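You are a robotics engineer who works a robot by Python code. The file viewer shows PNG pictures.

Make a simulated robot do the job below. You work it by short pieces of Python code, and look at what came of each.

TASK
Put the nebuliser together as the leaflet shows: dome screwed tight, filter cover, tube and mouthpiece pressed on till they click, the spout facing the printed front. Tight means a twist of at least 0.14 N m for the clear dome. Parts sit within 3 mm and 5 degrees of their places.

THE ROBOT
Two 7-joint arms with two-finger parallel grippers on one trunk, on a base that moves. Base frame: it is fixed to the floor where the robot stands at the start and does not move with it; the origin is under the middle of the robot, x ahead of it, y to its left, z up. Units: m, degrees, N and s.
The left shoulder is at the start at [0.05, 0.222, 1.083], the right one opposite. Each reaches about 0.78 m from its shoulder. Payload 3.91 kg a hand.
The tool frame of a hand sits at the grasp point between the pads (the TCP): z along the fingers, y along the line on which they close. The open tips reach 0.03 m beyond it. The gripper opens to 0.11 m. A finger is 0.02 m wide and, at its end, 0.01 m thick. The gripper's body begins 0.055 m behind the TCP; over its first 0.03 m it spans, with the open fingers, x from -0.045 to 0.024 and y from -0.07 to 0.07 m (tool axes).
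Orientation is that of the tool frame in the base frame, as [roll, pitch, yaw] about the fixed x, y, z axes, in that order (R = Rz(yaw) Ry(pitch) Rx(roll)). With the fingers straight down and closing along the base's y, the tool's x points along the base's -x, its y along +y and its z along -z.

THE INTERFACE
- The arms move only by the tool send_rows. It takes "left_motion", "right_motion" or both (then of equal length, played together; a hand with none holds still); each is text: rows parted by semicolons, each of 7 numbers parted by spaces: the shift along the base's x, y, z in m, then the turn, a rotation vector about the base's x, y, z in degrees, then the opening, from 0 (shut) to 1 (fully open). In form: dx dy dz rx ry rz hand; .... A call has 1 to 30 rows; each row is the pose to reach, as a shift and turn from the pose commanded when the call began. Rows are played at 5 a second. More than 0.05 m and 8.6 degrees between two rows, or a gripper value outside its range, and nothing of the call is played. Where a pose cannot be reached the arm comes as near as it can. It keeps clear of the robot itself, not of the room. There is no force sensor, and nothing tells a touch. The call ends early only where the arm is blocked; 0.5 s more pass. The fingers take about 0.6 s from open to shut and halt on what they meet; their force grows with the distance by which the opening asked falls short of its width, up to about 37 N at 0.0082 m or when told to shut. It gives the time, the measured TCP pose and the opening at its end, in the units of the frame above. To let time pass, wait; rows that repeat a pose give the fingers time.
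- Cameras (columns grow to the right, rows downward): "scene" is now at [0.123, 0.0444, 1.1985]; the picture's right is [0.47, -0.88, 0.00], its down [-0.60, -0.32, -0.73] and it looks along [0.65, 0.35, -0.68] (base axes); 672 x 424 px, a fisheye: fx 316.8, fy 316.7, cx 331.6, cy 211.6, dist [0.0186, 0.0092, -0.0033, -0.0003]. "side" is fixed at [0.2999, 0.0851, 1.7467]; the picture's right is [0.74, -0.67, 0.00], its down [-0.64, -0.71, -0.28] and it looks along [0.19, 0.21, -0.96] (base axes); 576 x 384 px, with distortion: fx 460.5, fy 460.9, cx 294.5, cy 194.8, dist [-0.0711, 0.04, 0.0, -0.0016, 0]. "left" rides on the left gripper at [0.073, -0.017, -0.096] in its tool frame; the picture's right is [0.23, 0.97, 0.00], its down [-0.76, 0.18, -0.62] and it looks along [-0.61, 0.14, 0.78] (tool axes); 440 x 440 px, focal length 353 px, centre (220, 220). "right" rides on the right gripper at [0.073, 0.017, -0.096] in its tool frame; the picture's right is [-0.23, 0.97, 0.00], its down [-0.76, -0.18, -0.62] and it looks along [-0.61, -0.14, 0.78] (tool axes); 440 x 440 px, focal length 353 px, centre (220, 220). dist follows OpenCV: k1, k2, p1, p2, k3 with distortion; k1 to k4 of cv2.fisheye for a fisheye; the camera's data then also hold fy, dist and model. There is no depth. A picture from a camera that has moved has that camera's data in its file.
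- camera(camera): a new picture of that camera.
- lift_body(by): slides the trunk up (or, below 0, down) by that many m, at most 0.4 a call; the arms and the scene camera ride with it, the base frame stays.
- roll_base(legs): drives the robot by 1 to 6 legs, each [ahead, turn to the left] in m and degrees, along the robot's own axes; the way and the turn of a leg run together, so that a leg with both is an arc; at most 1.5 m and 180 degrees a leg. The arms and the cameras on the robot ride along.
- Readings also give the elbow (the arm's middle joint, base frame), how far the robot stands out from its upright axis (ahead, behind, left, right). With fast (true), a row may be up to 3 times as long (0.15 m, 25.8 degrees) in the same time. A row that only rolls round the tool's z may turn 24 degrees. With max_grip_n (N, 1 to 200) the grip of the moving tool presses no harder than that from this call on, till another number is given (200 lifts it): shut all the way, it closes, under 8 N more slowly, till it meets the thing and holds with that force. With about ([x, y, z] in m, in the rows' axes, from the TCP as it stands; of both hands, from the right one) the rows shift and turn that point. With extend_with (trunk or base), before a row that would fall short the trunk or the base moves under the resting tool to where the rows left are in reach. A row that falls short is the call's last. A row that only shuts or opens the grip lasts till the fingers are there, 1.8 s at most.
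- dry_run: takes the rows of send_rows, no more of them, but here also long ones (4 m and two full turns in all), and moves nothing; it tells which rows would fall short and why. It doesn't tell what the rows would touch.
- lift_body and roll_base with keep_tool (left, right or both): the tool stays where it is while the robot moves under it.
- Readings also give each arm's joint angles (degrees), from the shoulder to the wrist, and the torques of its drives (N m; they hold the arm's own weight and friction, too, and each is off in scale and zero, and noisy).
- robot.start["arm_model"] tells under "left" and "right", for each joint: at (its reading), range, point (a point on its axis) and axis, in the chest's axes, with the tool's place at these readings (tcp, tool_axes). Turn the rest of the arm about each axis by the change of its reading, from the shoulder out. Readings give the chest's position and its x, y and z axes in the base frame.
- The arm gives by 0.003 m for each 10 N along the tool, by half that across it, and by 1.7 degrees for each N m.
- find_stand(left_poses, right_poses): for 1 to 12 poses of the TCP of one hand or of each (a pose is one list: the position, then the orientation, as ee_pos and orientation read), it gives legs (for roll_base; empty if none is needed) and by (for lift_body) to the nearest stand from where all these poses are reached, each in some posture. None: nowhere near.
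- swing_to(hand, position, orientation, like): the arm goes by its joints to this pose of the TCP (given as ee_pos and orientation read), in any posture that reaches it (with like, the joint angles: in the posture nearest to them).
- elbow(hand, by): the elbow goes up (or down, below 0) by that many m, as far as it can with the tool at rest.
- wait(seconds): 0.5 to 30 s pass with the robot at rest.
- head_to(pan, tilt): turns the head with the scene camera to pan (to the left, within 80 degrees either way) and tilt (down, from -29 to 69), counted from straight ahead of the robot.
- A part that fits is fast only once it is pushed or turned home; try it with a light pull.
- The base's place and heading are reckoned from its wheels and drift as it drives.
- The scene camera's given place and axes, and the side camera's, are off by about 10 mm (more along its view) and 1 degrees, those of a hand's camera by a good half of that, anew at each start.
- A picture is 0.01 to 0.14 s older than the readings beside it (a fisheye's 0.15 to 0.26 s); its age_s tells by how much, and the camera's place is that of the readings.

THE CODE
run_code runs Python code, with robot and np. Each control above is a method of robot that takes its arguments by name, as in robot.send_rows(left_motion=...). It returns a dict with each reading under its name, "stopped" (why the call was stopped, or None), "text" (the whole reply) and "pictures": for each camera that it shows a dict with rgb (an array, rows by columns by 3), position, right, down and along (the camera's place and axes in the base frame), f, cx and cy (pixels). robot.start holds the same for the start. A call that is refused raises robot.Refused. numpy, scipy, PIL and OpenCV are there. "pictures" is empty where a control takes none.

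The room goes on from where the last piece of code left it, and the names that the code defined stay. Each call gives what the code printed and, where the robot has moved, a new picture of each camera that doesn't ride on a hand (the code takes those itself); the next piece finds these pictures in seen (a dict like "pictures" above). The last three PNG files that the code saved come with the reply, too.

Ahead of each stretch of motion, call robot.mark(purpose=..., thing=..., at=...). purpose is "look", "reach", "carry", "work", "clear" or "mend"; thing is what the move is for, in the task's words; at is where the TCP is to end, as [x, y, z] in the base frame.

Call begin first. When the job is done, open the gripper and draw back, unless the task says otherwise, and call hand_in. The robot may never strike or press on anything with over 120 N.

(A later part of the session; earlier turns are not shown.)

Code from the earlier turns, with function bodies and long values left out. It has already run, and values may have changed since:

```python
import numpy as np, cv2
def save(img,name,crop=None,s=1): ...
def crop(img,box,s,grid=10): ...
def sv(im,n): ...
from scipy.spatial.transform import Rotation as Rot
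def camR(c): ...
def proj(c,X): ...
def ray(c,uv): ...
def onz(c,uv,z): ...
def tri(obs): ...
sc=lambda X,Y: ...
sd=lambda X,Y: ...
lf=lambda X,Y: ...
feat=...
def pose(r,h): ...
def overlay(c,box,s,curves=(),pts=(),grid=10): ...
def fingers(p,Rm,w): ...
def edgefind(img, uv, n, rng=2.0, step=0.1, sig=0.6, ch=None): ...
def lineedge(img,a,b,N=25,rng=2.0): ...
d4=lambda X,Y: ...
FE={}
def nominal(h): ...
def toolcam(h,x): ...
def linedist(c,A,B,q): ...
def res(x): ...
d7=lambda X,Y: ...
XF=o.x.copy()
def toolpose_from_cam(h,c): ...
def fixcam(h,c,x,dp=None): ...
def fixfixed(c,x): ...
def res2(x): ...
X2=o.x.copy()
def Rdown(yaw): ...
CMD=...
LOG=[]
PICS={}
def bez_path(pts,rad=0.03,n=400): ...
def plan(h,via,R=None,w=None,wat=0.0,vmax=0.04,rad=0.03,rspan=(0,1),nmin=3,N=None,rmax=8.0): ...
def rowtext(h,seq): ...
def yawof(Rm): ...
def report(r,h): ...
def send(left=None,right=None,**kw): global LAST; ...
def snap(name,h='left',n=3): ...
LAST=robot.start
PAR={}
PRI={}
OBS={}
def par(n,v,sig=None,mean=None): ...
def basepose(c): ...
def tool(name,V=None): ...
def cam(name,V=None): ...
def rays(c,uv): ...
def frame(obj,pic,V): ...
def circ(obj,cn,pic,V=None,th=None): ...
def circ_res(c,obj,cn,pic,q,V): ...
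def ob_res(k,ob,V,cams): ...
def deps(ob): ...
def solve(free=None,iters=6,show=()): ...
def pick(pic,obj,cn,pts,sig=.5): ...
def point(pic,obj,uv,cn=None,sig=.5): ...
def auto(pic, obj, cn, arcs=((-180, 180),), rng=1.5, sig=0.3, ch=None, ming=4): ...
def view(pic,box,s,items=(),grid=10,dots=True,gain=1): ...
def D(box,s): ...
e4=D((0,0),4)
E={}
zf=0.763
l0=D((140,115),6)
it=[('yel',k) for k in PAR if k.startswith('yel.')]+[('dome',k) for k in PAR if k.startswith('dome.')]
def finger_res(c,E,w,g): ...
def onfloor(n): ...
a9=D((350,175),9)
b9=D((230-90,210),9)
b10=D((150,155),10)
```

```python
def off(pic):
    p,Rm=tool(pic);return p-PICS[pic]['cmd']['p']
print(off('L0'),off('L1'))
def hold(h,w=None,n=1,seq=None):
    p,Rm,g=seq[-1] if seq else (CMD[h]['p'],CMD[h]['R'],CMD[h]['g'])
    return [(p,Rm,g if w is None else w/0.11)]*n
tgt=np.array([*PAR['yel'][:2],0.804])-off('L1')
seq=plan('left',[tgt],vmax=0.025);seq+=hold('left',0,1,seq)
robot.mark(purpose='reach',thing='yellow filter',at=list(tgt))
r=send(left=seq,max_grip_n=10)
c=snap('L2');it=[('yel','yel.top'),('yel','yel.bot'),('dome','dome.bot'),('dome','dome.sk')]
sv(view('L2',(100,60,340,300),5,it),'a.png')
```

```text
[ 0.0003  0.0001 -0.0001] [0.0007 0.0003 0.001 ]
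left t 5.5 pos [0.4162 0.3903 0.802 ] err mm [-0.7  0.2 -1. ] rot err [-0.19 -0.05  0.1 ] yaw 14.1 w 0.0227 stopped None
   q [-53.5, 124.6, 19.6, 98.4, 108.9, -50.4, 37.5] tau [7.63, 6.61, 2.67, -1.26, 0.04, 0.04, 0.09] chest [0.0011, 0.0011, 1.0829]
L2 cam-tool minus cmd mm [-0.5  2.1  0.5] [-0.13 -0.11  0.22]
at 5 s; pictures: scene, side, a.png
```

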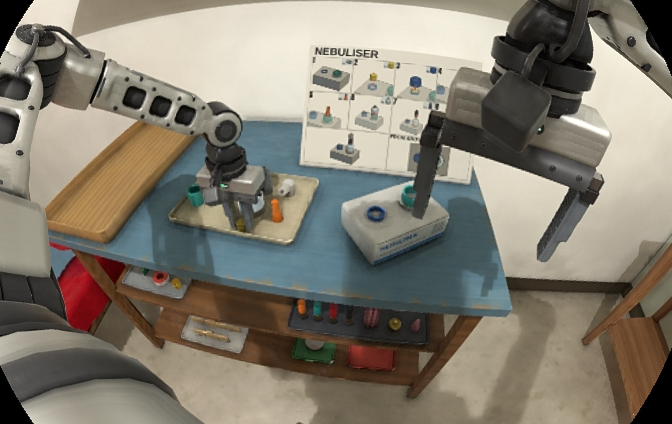

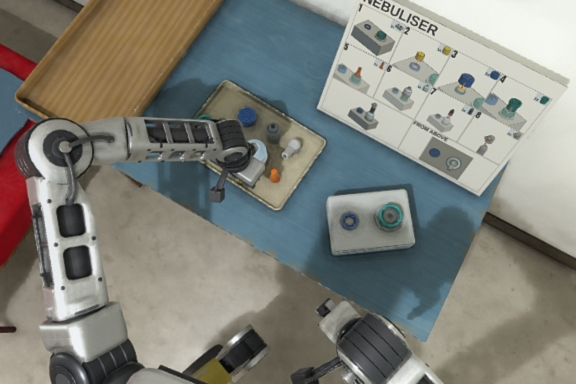

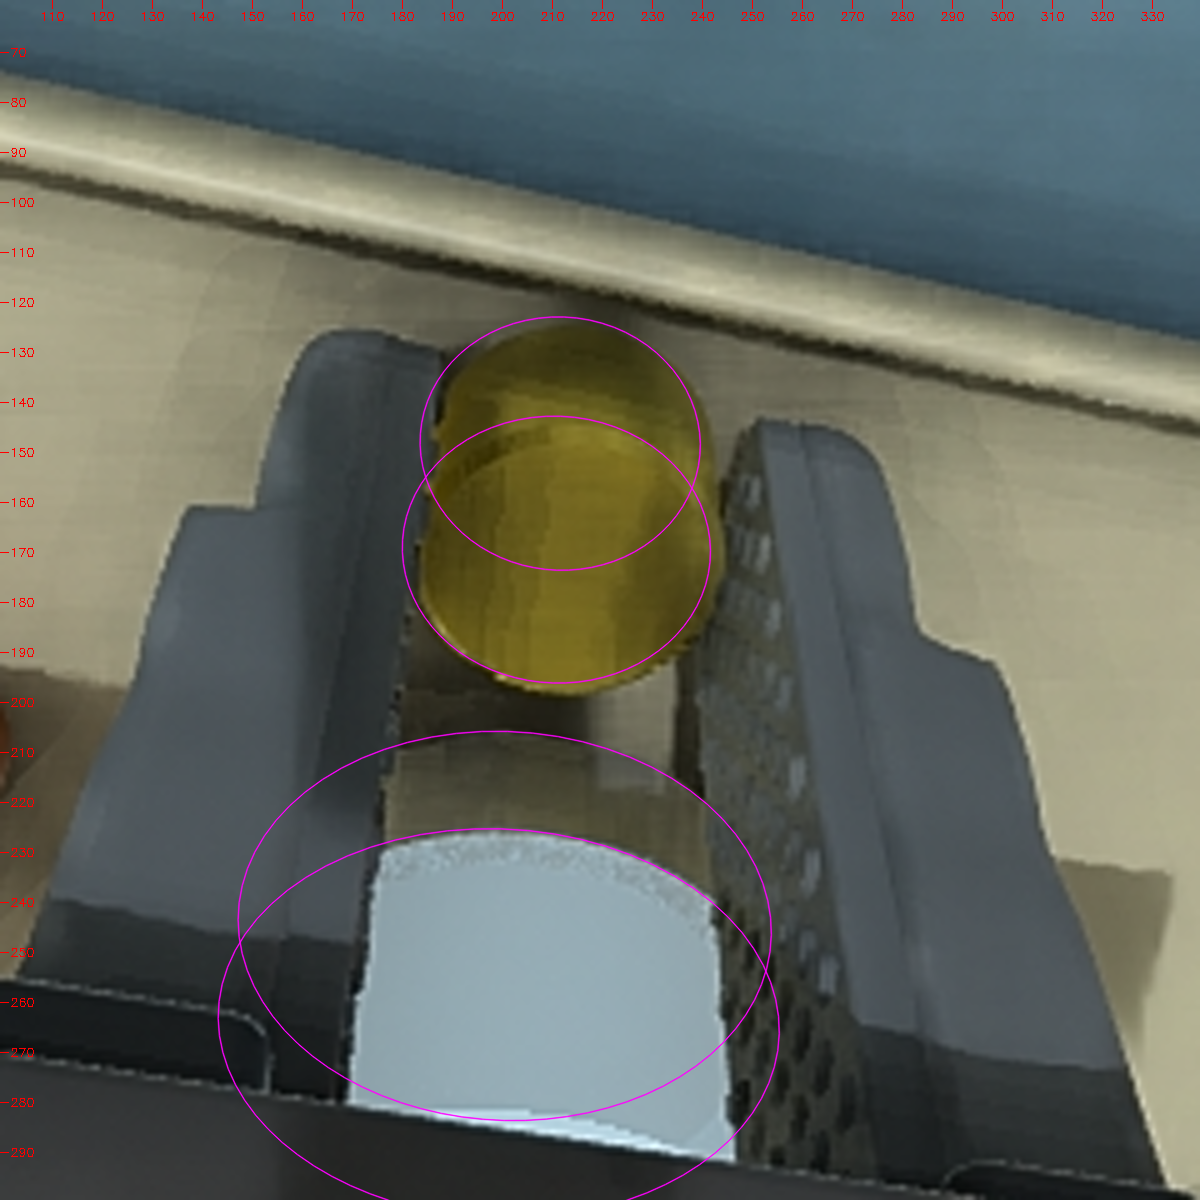

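```python
f5=D((100,60),5)
par('held_yel',[0,0,.039])
pick('L2','held_yel','yel.top',f5((575,696),(480,670),(428,610),(425,545),(722,550),(690,640),(640,680),(570,424)))
pick('L2','held_yel','yel.bot',f5((575,324),(500,345),(650,345),(700,395),(450,400)))
pick('L2','dome','dome.sk',f5((490,830),(400,845),(600,843),(700,892)))
OBS[('floor','held_yel')]=dict(kind='fn',pic='L2',deps=['held_yel','floor'],fn=lambda c,V:np.array([(frame('held_yel','L2',V)[0][2]-V['floor'][0])/.0003]))
solve(free=['held_yel','pose_L2'],show=('held','pose'))
auto('L2','held_yel','yel.top',[(70,290)]);auto('L2','held_yel','yel.bot',[(-60,60)]);auto('L2','dome','dome.sk',[(-22,45)])
OBS.pop(('L0','dome','dome.bot'));OBS.pop(('L1','cone','cone.mid'))
solve(show=('held','pose','mount_left','floor','yel'))
print(off('L2'))
p=CMD['left']['p']
tgt=np.array([0.513,0.157,0.918])
seq=plan('left',[p+[0,-0.004,0.115],tgt],rad=0.07)
print(len(seq))
robot.mark(purpose='carry',thing='yellow filter',at=[0.513,0.157,0.861])
r=send(left=seq)
c=snap('L3')
par('ring.out',[.016,0]);par('ring.in',[.012,0]);par('hold.out',[.024,0])
sv(view('L3',(0,0,440,330),4,[('held_yel','yel.top'),('held_yel','yel.bot'),('ring','ring.out'),('hold','hold.out')],grid=20),'a.png')
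```

```text
cost 14.3 worst [(('L2', 'held_yel', 'yel.top'), np.float64(3.4)), (('L2', 'held_yel', 'yel.bot'), np.float64(1.6)), (('L2', 'dome', 'dome.sk'), np.float64(1.5)), (('floor', 'held_yel'), np.float64(0.3))]
  pose_L2 [ 0.1 -0.4 -0.2 -0.   0.  -0.2] +- [0.3 0.3 0.3 1.5 1.5 1.5]
  held_yel [-1.4  0.3 38.4] +- [0.2 0.1 0.4]
cost 106.6 worst [(('L2', 'held_yel', 'yel.top'), np.float64(3.3)), (('L1', 'yel', 'yel.top'), np.float64(3.1)), (('L0', 'yel', 'yel.bot'), np.float64(2.7)), (('L1', 'dome', 'dome.bot'), np.float64(2.5))]
  mount_left [-5.3  2.3  2.2 -5.8 -4.4 -1. ] +- [0.3 0.2 0.4 1.2 2.4 1.6]
  yel [417.  390.6 765. ] +- [0.6 0.4 1.1]
  yel.bot [11.6  0. ] +- [0.2 0. ]
  yel.top [11.6 17.2] +- [0.1 0.5]
  pose_L1 [-0.4  0.3  0.2 -0.1  0.6  0.8] +- [0.4 0.3 0.4 1.2 1.3 1.3]
  pose_L0 [ 0.3  0.3 -0.   0.1 -1.  -0.2] +- [0.4 0.4 0.5 1.3 1.3 1.3]
  floor [765.] +- [1.1]
  pose_L2 [ 0.2 -0.6 -0.2 -0.   0.  -0.3] +- [0.4 0.4 0.4 1.5 1.5 1.5]
  held_yel [-0.9 -0.  37.5] +- [0.5 0.1 1. ]
[-0.0005  0.0006 -0.0004]
12
left t 7.9 pos [0.5021 0.1858 0.9191] err mm [-10.9  28.8   1.1] rot err [0.1  0.02 0.2 ] yaw 14.2 w 0.0227 stopped None
   q [-66.0, 147.1, 58.3, 86.4, 112.0, -74.3, 58.9] tau [10.64, 0.51, 3.16, -1.27, 0.11, 0.09, 0.04] chest [0.0009, 0.001, 1.0832]
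L3 cam-tool minus cmd mm [-11.2  28.5   0.6] [0.04 0.01 0.14]
at 8 s; pictures: scene, side, a.png
```

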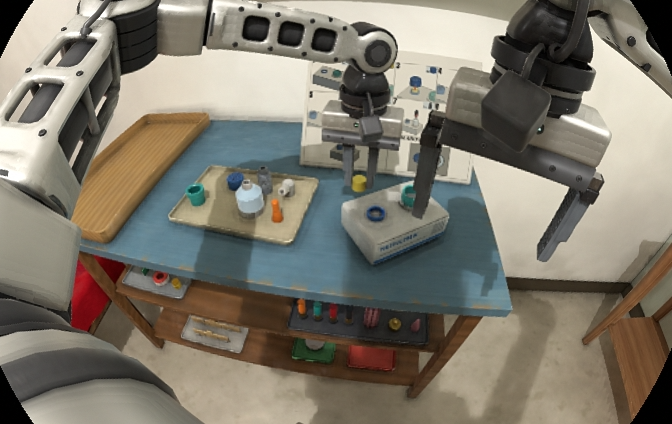

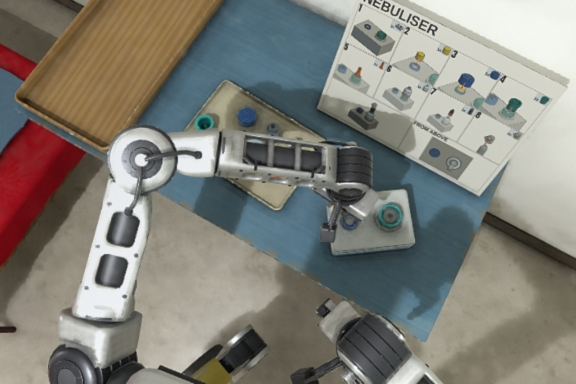

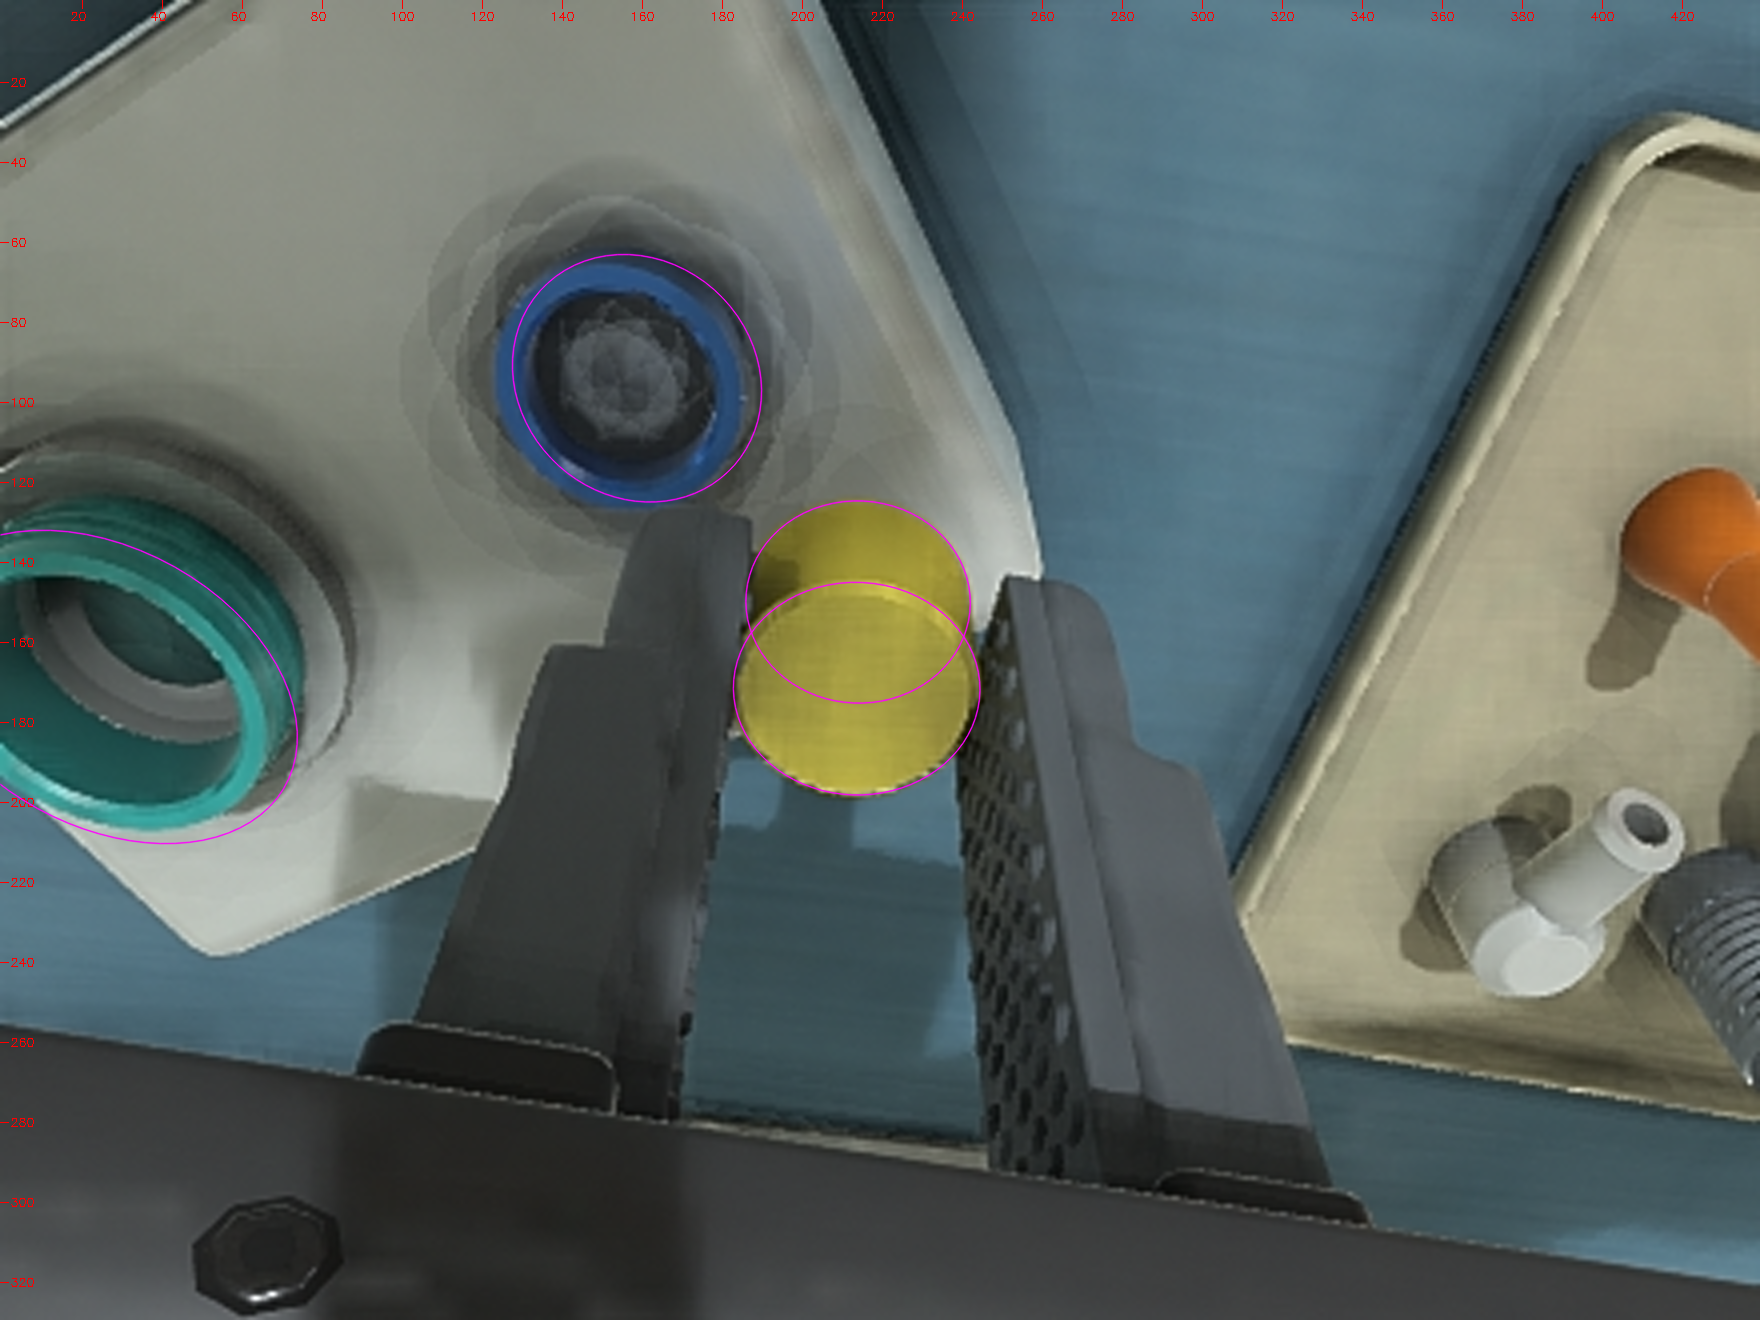

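```python
print(r['text'])
print(robot.dry_run(left_motion='0 0 0 0 0 0 0')['text'])
print(robot.dry_run(left_motion='0.011 -0.029 0 0 0 0 0; 0.011 -0.029 -0.05 0 0 0 0')['text'])
AM=robot.start['arm_model']
def fk(h,q,chest=None,full=False):
    m=AM[h];T=np.eye(4);pts=[];axs=[]
    for i in range(7):
        a=np.array(m['axis'][i]);a=a/np.linalg.norm(a);p=np.array(m['point'][i]);Q=Rot.from_rotvec(a*np.radians(q[i]-m['at'][i])).as_matrix()
        pts.append(T[:3,:3]@p+T[:3,3]);axs.append(T[:3,:3]@a)
        A=np.eye(4);A[:3,:3]=Q;A[:3,3]=p-Q@p;T=T@A
    ch=np.array([0.0011,0.0011,1.0829]) if chest is None else np.array(chest)
    p=T[:3,:3]@np.array(m['tcp'])+T[:3,3]+ch;Rm=T[:3,:3]@np.array(m['tool_axes']).T
    return (p,Rm,np.array(pts)+ch,np.array(axs)) if full else (p,Rm)
for rr,cm in LOG: print(fk('left',rr['left_joint angles'],rr['chest position'])[0],rr['left_ee_pos'],cm['left']['p'])
poses=[[0.513,0.157,0.86,180,0,194],[0.576,0.11,0.88,180,0,194],[0.576,0.11,1.02,180,0,194],[0.52,0.496,0.80,180,0,194],[0.433,0.541,0.81,180,0,194],[0.552,0.369,0.80,180,0,194]]
print(robot.find_stand(left_poses=poses)['text'])
```

```text
clock: 7.9
left_ee_pos: [0.5021, 0.1858, 0.9191]
left_orientation: [179.9, 0.0, -165.8]
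left_grip_width: 0.0227
left_joint angles: [-66.0, 147.1, 58.3, 86.4, 112.0, -74.3, 58.9]
left_joint torques: [10.64, 0.51, 3.16, -1.27, 0.11, 0.09, 0.04]
left_elbow: [0.2931, 0.3694, 1.1769]
left hand out of reach, approached as far as the arm can: row 10 (row 10: joint 1, 2 at its end (1 is at the shoulder); short by 0.005 m and 0.0 degrees)
right_ee_pos: [0.3404, 0.0032, 1.0401]
right_orientation: [180.0, 0.1, 179.9]
right_grip_width: 0.1098
right_joint angles: [102.8, 13.8, -75.0, 102.8, -73.4, 104.3, -87.3]
right_joint torques: [12.17, 0.99, 3.97, -1.2, 0.12, 0.0, -0.11]
right_elbow: [0.3327, -0.276, 1.1535]
left joints allow a turn about the tool's z of: [230.0, -110.0]
trunk travel left (down, up): [-0.325, 0.157]
robot x, y, heading: [0.0001, 0.003, -0.1]
stands out: [0.55, 0.293, 0.444, 0.331]
chest position: [0.0009, 0.001, 1.0832]
chest axes: [[1.0, 0.0001, 0.0002], [-0.0001, 1.0, 0.0001], [-0.0002, -0.0001, 1.0]]
head pan, tilt: [28.1, 42.8]
every row is in reach
left hand would fall short: row 1, 2 (row 1: joint 1, 2 at its end (1 is at the shoulder); short by 0.031 m and 0.0 degrees; another posture of the arm reaches the last pose; with extend_with the robot looks for a place from which the rows are in reach)
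[0.4186 0.3924 0.8658] [0.4182, 0.3905, 0.8661] [0.417 0.391 0.865]
[0.4177 0.3908 0.8033] [0.4162, 0.3903, 0.802] [0.4169 0.3901 0.803 ]
[0.5029 0.1866 0.9184] [0.5021, 0.1858, 0.9191] [0.513 0.157 0.918]
legs: [[0.15, 0.0]]
by: 0.0
at 8 s; pictures: scene, side
```

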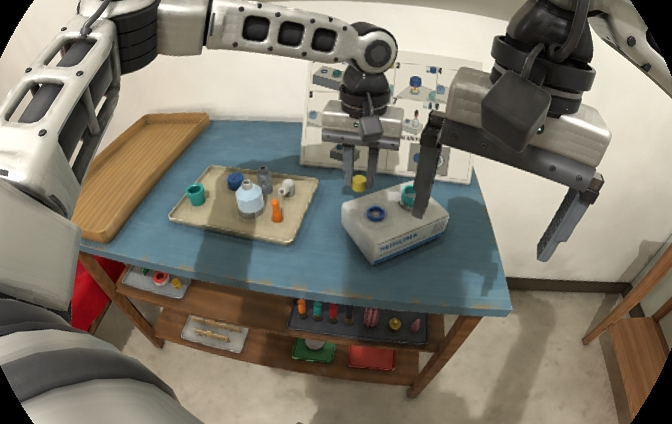

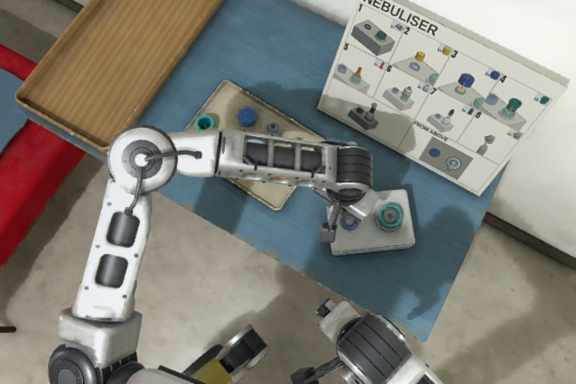

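```python
CMD['left']['p']=tool('L3')[0].copy();PICS['L3']['cmd']=dict(CMD['left'])
for ps in poses: print(ps,robot.find_stand(left_poses=[ps])['text'].replace('\n',' '))
def ik(h,p,Rm,q0,chest=None,it=80,center=0.0):
    q=np.array(q0,float);lim=np.array(AM[h]['range'])
    for k in range(it):
        P_,R_,pts,ax=fk(h,q,chest,True)
        e=np.r_[p-P_,Rot.from_matrix(Rm@R_.T).as_rotvec()*0.2]
        J=np.vstack([np.cross(ax,P_-pts).T,ax.T*0.2]);act=np.ones(7)
        for t in range(3):
            Ja=J*act;dq=np.degrees(Ja.T@np.linalg.solve(Ja@Ja.T+1e-5*np.eye(6),e));dq*=min(1,15/max(abs(dq).max(),1e-9))
            bad=((q<=lim[:,0]+1e-6)&(dq<0))|((q>=lim[:,1]-1e-6)&(dq>0))
            if not bad.any(): break
            act[bad]=0
        q=np.clip(q+dq,lim[:,0],lim[:,1])
        if np.linalg.norm(e)<1e-5: break
    return q,np.linalg.norm(e)
qn=np.array(LAST['left_joint angles'])
T={'ring':(0.513,0.157,0.86),'ringup':(0.513,0.157,0.92),'hold':(0.576,0.11,0.88),'holdup':(0.576,0.11,1.02),'cov':(0.52,0.496,0.80),'covup':(0.52,0.496,0.9),'cup':(0.433,0.541,0.81),'mp':(0.552,0.369,0.80),'tube':(0.535,0.42,0.82)}
for k,p in T.items():
    q,e=ik('left',np.array(p),Rdown(14),[100,20,-90,80,90,-90,30]);print(k,np.round(q),round(e,4))
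for turn in(-10,-15,-20,-25):
    print('turn',turn)
    Q=Rot.from_euler('z',-turn,degrees=True).as_matrix()
    for k,p in T.items():
        q,e=ik('left',Q@np.array(p),Q@Rdown(14),qn);print('  ',k,np.round(q),round(e,4))
```

```text
[0.513, 0.157, 0.86, 180, 0, 194] legs: [] by: 0.0
[0.576, 0.11, 0.88, 180, 0, 194] legs: [[0.075, 0.0]] by: 0.0
[0.576, 0.11, 1.02, 180, 0, 194] legs: [[0.0, -45.0], [0.1061, 0.0], [0.0, 45.0]] by: 0.0
[0.52, 0.496, 0.8, 180, 0, 194] legs: [[0.0, 45.0], [0.1061, 0.0], [0.0, -45.0]] by: 0.0
[0.433, 0.541, 0.81, 180, 0, 194] legs: [[0.075, 0.0]] by: 0.0
[0.552, 0.369, 0.8, 180, 0, 194] legs: [[0.075, 0.0]] by: 0.0
ring [ 89.  32. -95.  82.  90. -85.  64.] 0.0
ringup [ 95.  32. -92.  82.  94. -91.  64.] 0.0
hold [ 90.  15. -93.  55.  92. -87.  54.] 0.0
holdup [ 103.   12.  -89.   48.   98. -101.   51.] 0.0
cov [ 81.  53. -96.  49.  95. -77.   9.] 0.0
covup [ 93.  56. -94.  53.  92. -90.  11.] 0.0
cup [ 84.  73. -99.  70.  93. -76.  10.] 0.0
mp [ 82.  45. -96.  59.  91. -78.  28.] 0.0
tube [ 84.  51. -95.  60.  92. -80.  23.] 0.0
turn -10
   ring [-66. 139.  49.  94. 108. -65.  66.] 0.0
   ringup [-62. 137.  55.  94. 110. -74.  66.] 0.0
   hold [-66. 147.  49.  82. 115. -63.  61.] 0.0252
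   holdup [-66. 147.  73.  71. 110. -91.  60.] 0.0115
   cov [-66. 117.  25.  61. 124. -60.   6.] 0.0
   covup [-59. 108.  47.  64. 104. -82.  12.] 0.0
   cup [-55.  89.  39.  77.  93. -75.  10.] 0.0
   mp [-66. 129.  26.  72. 124. -55.  25.] 0.0
   tube [-66. 117.  37.  72. 112. -64.  23.] 0.0
turn -15
   ring [-65. 130.  49.  99. 103. -67.  69.] 0.0
   ringup [-58. 129.  52.  99. 108. -75.  68.] 0.0
   hold [-66. 146.  46.  79. 117. -67.  60.] 0.0
   holdup [-57. 144.  59.  73. 118. -88.  59.] 0.0
   cov [-66. 102.  38.  65. 108. -66.  11.] 0.0
   covup [-51.  98.  45.  68.  97. -86.  13.] 0.0
   cup [-48.  76.  44.  79.  82. -84.   8.] 0.0
   mp [-66. 115.  35.  77. 109. -61.  31.] 0.0
   tube [-65. 105.  43.  76. 102. -69.  25.] 0.0
turn -20
   ring [-61. 121.  46. 104. 100. -69.  71.] 0.0
   ringup [-54. 120.  49. 104. 105. -77.  70.] 0.0
   hold [-66. 135.  50.  85. 110. -70.  64.] 0.0
   holdup [-54. 136.  56.  79. 116. -89.  62.] 0.0
   cov [-55.  91.  35.  68.  98. -72.  11.] 0.0
   covup [-42.  86.  47.  71.  86. -94.  13.] 0.0
   cup [-48.  66.  54.  80.  74. -91.   5.] 0.0
   mp [-65. 102.  41.  81. 100. -67.  33.] 0.0
   tube [-56.  94.  39.  80.  95. -74.  26.] 0.0
turn -25
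   ring [-56. 111.  43. 109.  97. -72.  73.] 0.0
   ringup [-49. 110.  46. 109. 101. -81.  72.] 0.0
   hold [-63. 126.  49.  90. 106. -72.  67.] 0.0
   holdup [-49. 128.  54.  85. 114. -90.  64.] 0.0
   cov [-46.  77.  41.  70.  83. -82.  10.] 0.0
   covup [ -40.   76.   57.   73.   75. -102.   10.] 0.0
   cup [-51.  58.  63.  81.  70. -94.   2.] 0.0
   mp [-56.  91.  38.  84.  92. -72.  33.] 0.0
   tube [-47.  81.  41.  82.  84. -83.  25.] 0.0
at 8 s; pictures: scene, side
```

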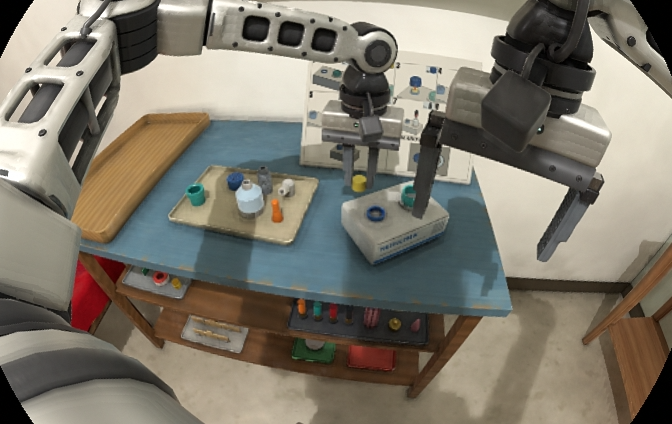

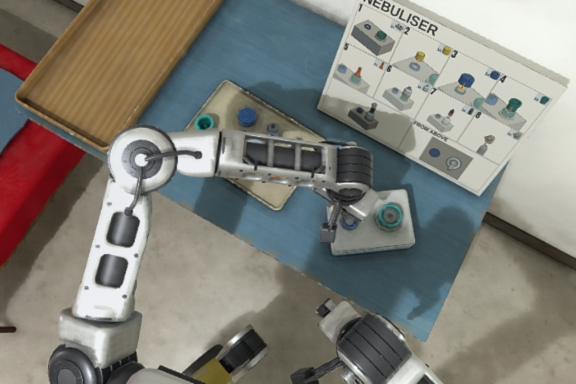

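```python
for k,p in T.items():
    print(k,robot.dry_run(left_motion=rowtext('left',[(np.array(p),Rdown(14),0)]))['text'])
q1,e=ik('left',np.array([0.513,0.157,0.92]),Rdown(14),[100,20,-90,80,90,-90,30])
for s in np.linspace(0,1,11):
    p,Rm,pts,ax=fk('left',qn+(q1-qn)*s,None,True);print(round(s,1),p,'tool z',np.round(Rm[:,2],2),'elbow',pts[3])
# wheel seen by the side camera
c=cam('side0')
for uv in((222,362),(250,325),(267,350),(240,378)): print(uv,onz(c,uv,0.1))
for uv in((424.5,341),(125,175),(0,100)): print(uv,onz(c,uv,0.76))
c=cam('scene0')
for uv in((410,398),(160,345)): print('leg foot',onz(c,uv,0.0))
for uv in((300,165),(471,183)): print('leaflet',onz(c,uv,0.76))
```

```text
ring left hand would fall short: row 1 (row 1: joint 1, 2 at its end (1 is at the shoulder); short by 0.064 m and 0.0 degrees; another posture of the arm reaches the last pose; with extend_with the robot looks for a place from which the rows are in reach)
ringup left hand would fall short: row 1 (row 1: joint 1, 2 at its end (1 is at the shoulder); short by 0.03 m and 0.0 degrees; another posture of the arm reaches the last pose; with extend_with the robot looks for a place from which the rows are in reach)
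hold left hand would fall short: row 1 (row 1: joint 1, 2 at its end (1 is at the shoulder); short by 0.112 m and 0.0 degrees; another posture of the arm reaches the last pose; with extend_with the robot looks for a place from which the rows are in reach)
holdup left hand would fall short: row 1 (row 1: joint 1, 2 at its end (1 is at the shoulder); short by 0.145 m and 0.0 degrees; another posture of the arm reaches the last pose; with extend_with the robot looks for a place from which the rows are in reach)
cov left hand would fall short: row 1 (row 1: joint 1, 2 at its end (1 is at the shoulder); short by 0.046 m and 0.0 degrees; another posture of the arm reaches the last pose; with extend_with the robot looks for a place from which the rows are in reach)
covup every row is in reach
cup every row is in reach
mp left hand would fall short: row 1 (row 1: joint 1, 2 at its end (1 is at the shoulder); short by 0.072 m and 0.0 degrees; another posture of the arm reaches the last pose; with extend_with the robot looks for a place from which the rows are in reach)
tube left hand would fall short: row 1 (row 1: joint 1, 2 at its end (1 is at the shoulder); short by 0.012 m and 0.0 degrees; another posture of the arm reaches the last pose; with extend_with the robot looks for a place from which the rows are in reach)
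0.0 [0.5031 0.1867 0.9181] tool z [-0. -0. -1.] elbow [0.2921 0.3707 1.1787]
0.1 [0.5094 0.333  0.9745] tool z [ 0.1   0.12 -0.99] elbow [0.2306 0.4218 1.2148]
0.2 [0.4707 0.4529 1.0042] tool z [ 0.12  0.15 -0.98] elbow [0.1631 0.4645 1.2182]
0.3 [0.4171 0.5294 0.9908] tool z [ 0.12  0.09 -0.99] elbow [0.1059 0.4963 1.1899]
0.4 [0.38   0.5539 0.9421] tool z [ 0.12 -0.05 -0.99] elbow [0.0728 0.5155 1.1391]
0.5 [0.3761 0.528  0.8829] tool z [ 0.11 -0.21 -0.97] elbow [0.0715 0.5209 1.0802]
0.6 [0.402  0.4626 0.8395] tool z [ 0.06 -0.36 -0.93] elbow [0.1019 0.5124 1.0298]
0.7 [0.4409 0.3748 0.8261] tool z [-0.01 -0.43 -0.9 ] elbow [0.1557 0.4908 1.0023]
0.8 [0.4755 0.2841 0.8416] tool z [-0.08 -0.4  -0.91] elbow [0.2191 0.4575 1.0061]
0.9 [0.4983 0.2076 0.8756] tool z [-0.09 -0.25 -0.97] elbow [0.2762 0.4147 1.042 ]
1.0 [0.513 0.157 0.92 ] tool z [ 0. -0. -1.] elbow [0.3129 0.3649 1.1035]
(222, 362) [0.0197 0.1547 0.1   ]
(250, 325) [0.1708 0.1836 0.1   ]
(267, 350) [0.1597 0.0817 0.1   ]
(240, 378) [0.0318 0.0744 0.1   ]
(424.5, 341) [ 0.4667 -0.1251  0.76  ]
(125, 175) [0.2239 0.5815 0.76  ]
(0, 100) [0.1093 0.945  0.76  ]
leg foot [ 0.5074 -0.0882  0.    ]
leg foot [0.1852 0.902  0.    ]
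leaflet [0.6594 0.4102 0.76  ]
leaflet [0.7971 0.0065 0.76  ]
at 8 s; pictures: scene, side
```

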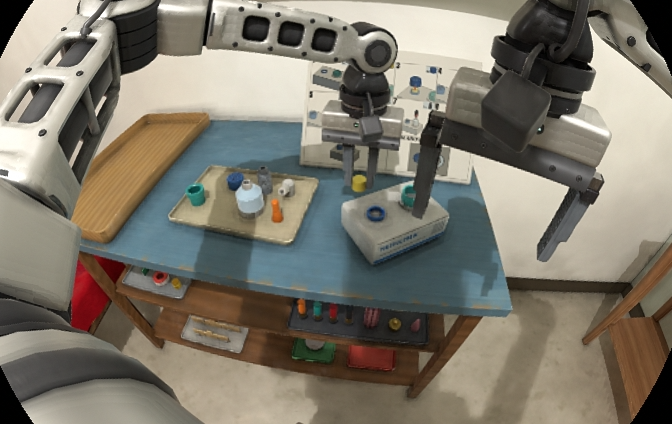

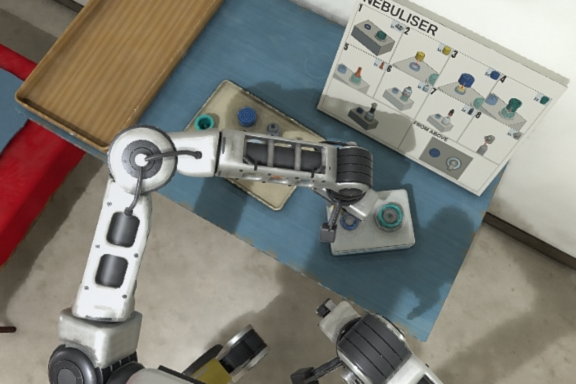

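```python
def stand(a,th):
    t=np.radians(th);return np.array([a*np.sin(t)/t,a*(1-np.cos(t))/t,0]),Rot.from_euler('z',th,degrees=True).as_matrix()
up=lambda p,z:(p[0],p[1],z)
tour1=[T['ringup'],T['ring'],T['ringup'],T['covup'],T['cov'],T['covup'],T['ringup'],T['ring'],T['ringup'],up(T['cup'],.92),T['cup'],up(T['cup'],.92),up(T['hold'],.95),T['hold'],up(T['hold'],.95),(0.472,0.345,.92),(0.472,0.345,.81),(0.472,0.345,.92),up(T['hold'],.95)]
tour2=[T['ringup'],up(T['hold'],.95),up(T['tube'],.92),T['tube'],up(T['tube'],.95),T['holdup'],up(T['hold'],.93),T['holdup'],up(T['mp'],.95),T['mp'],up(T['mp'],.95),up(T['hold'],1.05),up(T['hold'],.97)]
for a,th in((0.0,-25),(0.05,-20),(0.08,-15),(0.08,-20),(0.10,-20),(0.06,-25),(0.12,-15)):
    o_,Q=stand(a,th);print(a,th,'holder at',Q.T@(np.array(T['hold'])-o_))
    for tour in(tour1,tour2):
        print('   ',robot.dry_run(left_motion=rowtext('left',[(Q.T@(np.array(p)-o_),Q.T@Rdown(14),0) for p in tour]))['text'][:200])
sv(crop(PICS['side0']['rgb'],(100,250,400,384),5,20),'a.png')
```

```text
0.0 -25 holder at [0.4755 0.3431 0.88  ]
    every row is in reach
    every row is in reach
0.05 -20 holder at [0.4546 0.2917 0.88  ]
    every row is in reach
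    every row is in reach
0.08 -15 holder at [0.4488 0.2449 0.88  ]
    every row is in reach
    every row is in reach
0.08 -20 holder at [0.4253 0.2865 0.88  ]
    every row is in reach
    every row is in reach
0.1 -20 holder at [0.4057 0.2831 0.88  ]
    every row is in reach
    every row is in reach
0.06 -25 holder at [0.4174 0.3302 0.88  ]
    every row is in reach
    every row is in reach
0.12 -15 holder at [0.4093 0.2397 0.88  ]
    every row is in reach
    every row is in reach
at 8 s; pictures: scene, side, a.png
```

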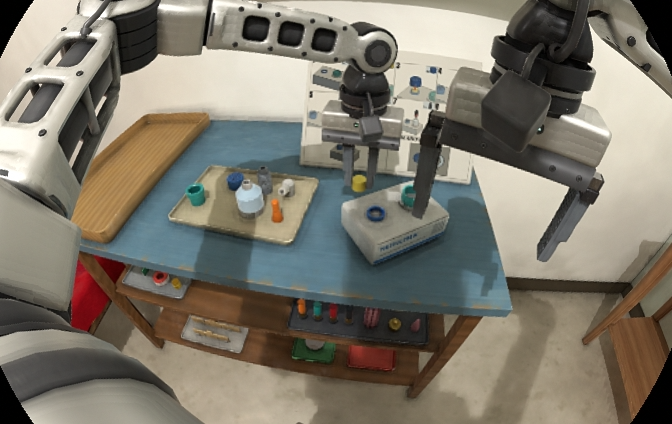

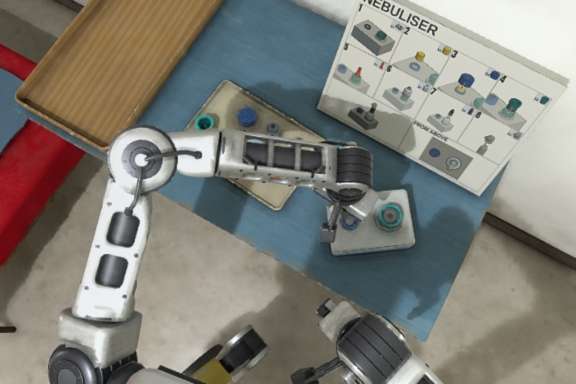

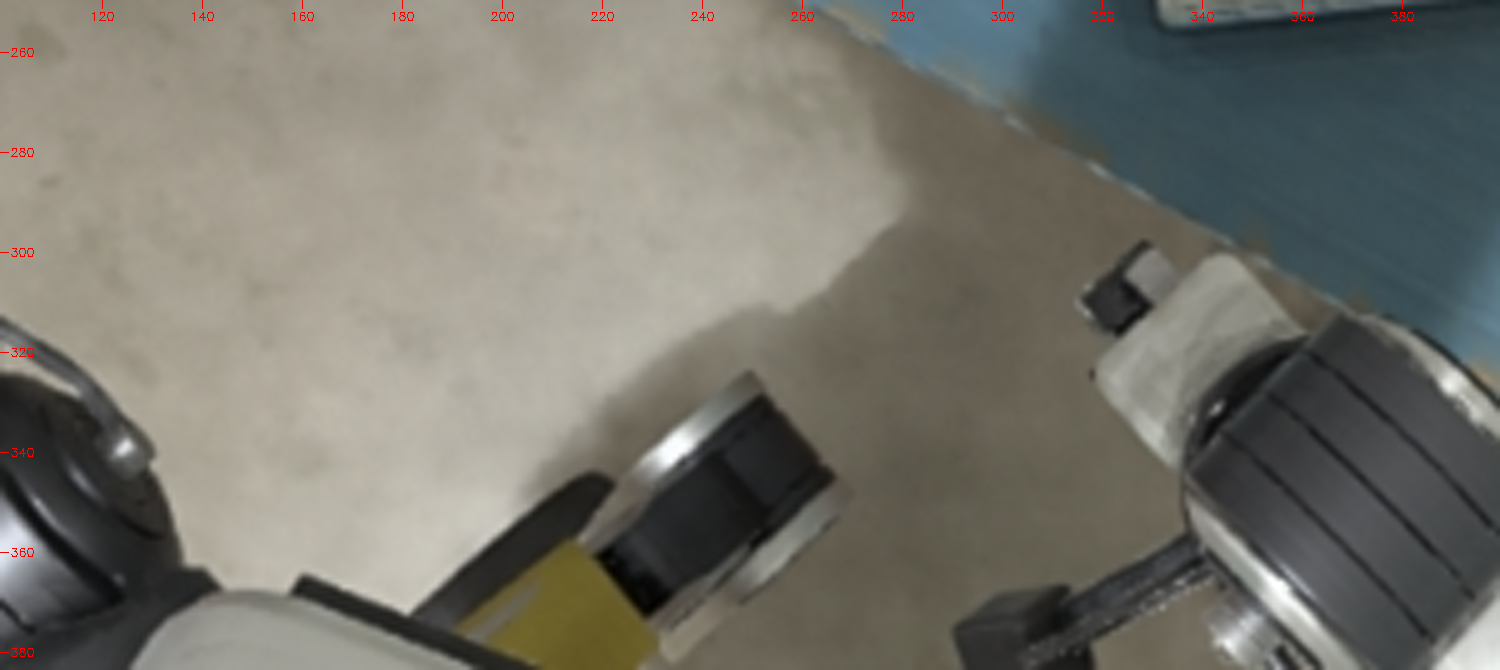

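```python
sv(crop(PICS['L3']['rgb'],(0,45,200,220),8),'a.png')
sv(crop(PICS['L3']['rgb'],(340,105,440,275),8),'b.png')
```

```text
at 8 s; pictures: a.png, b.png
```

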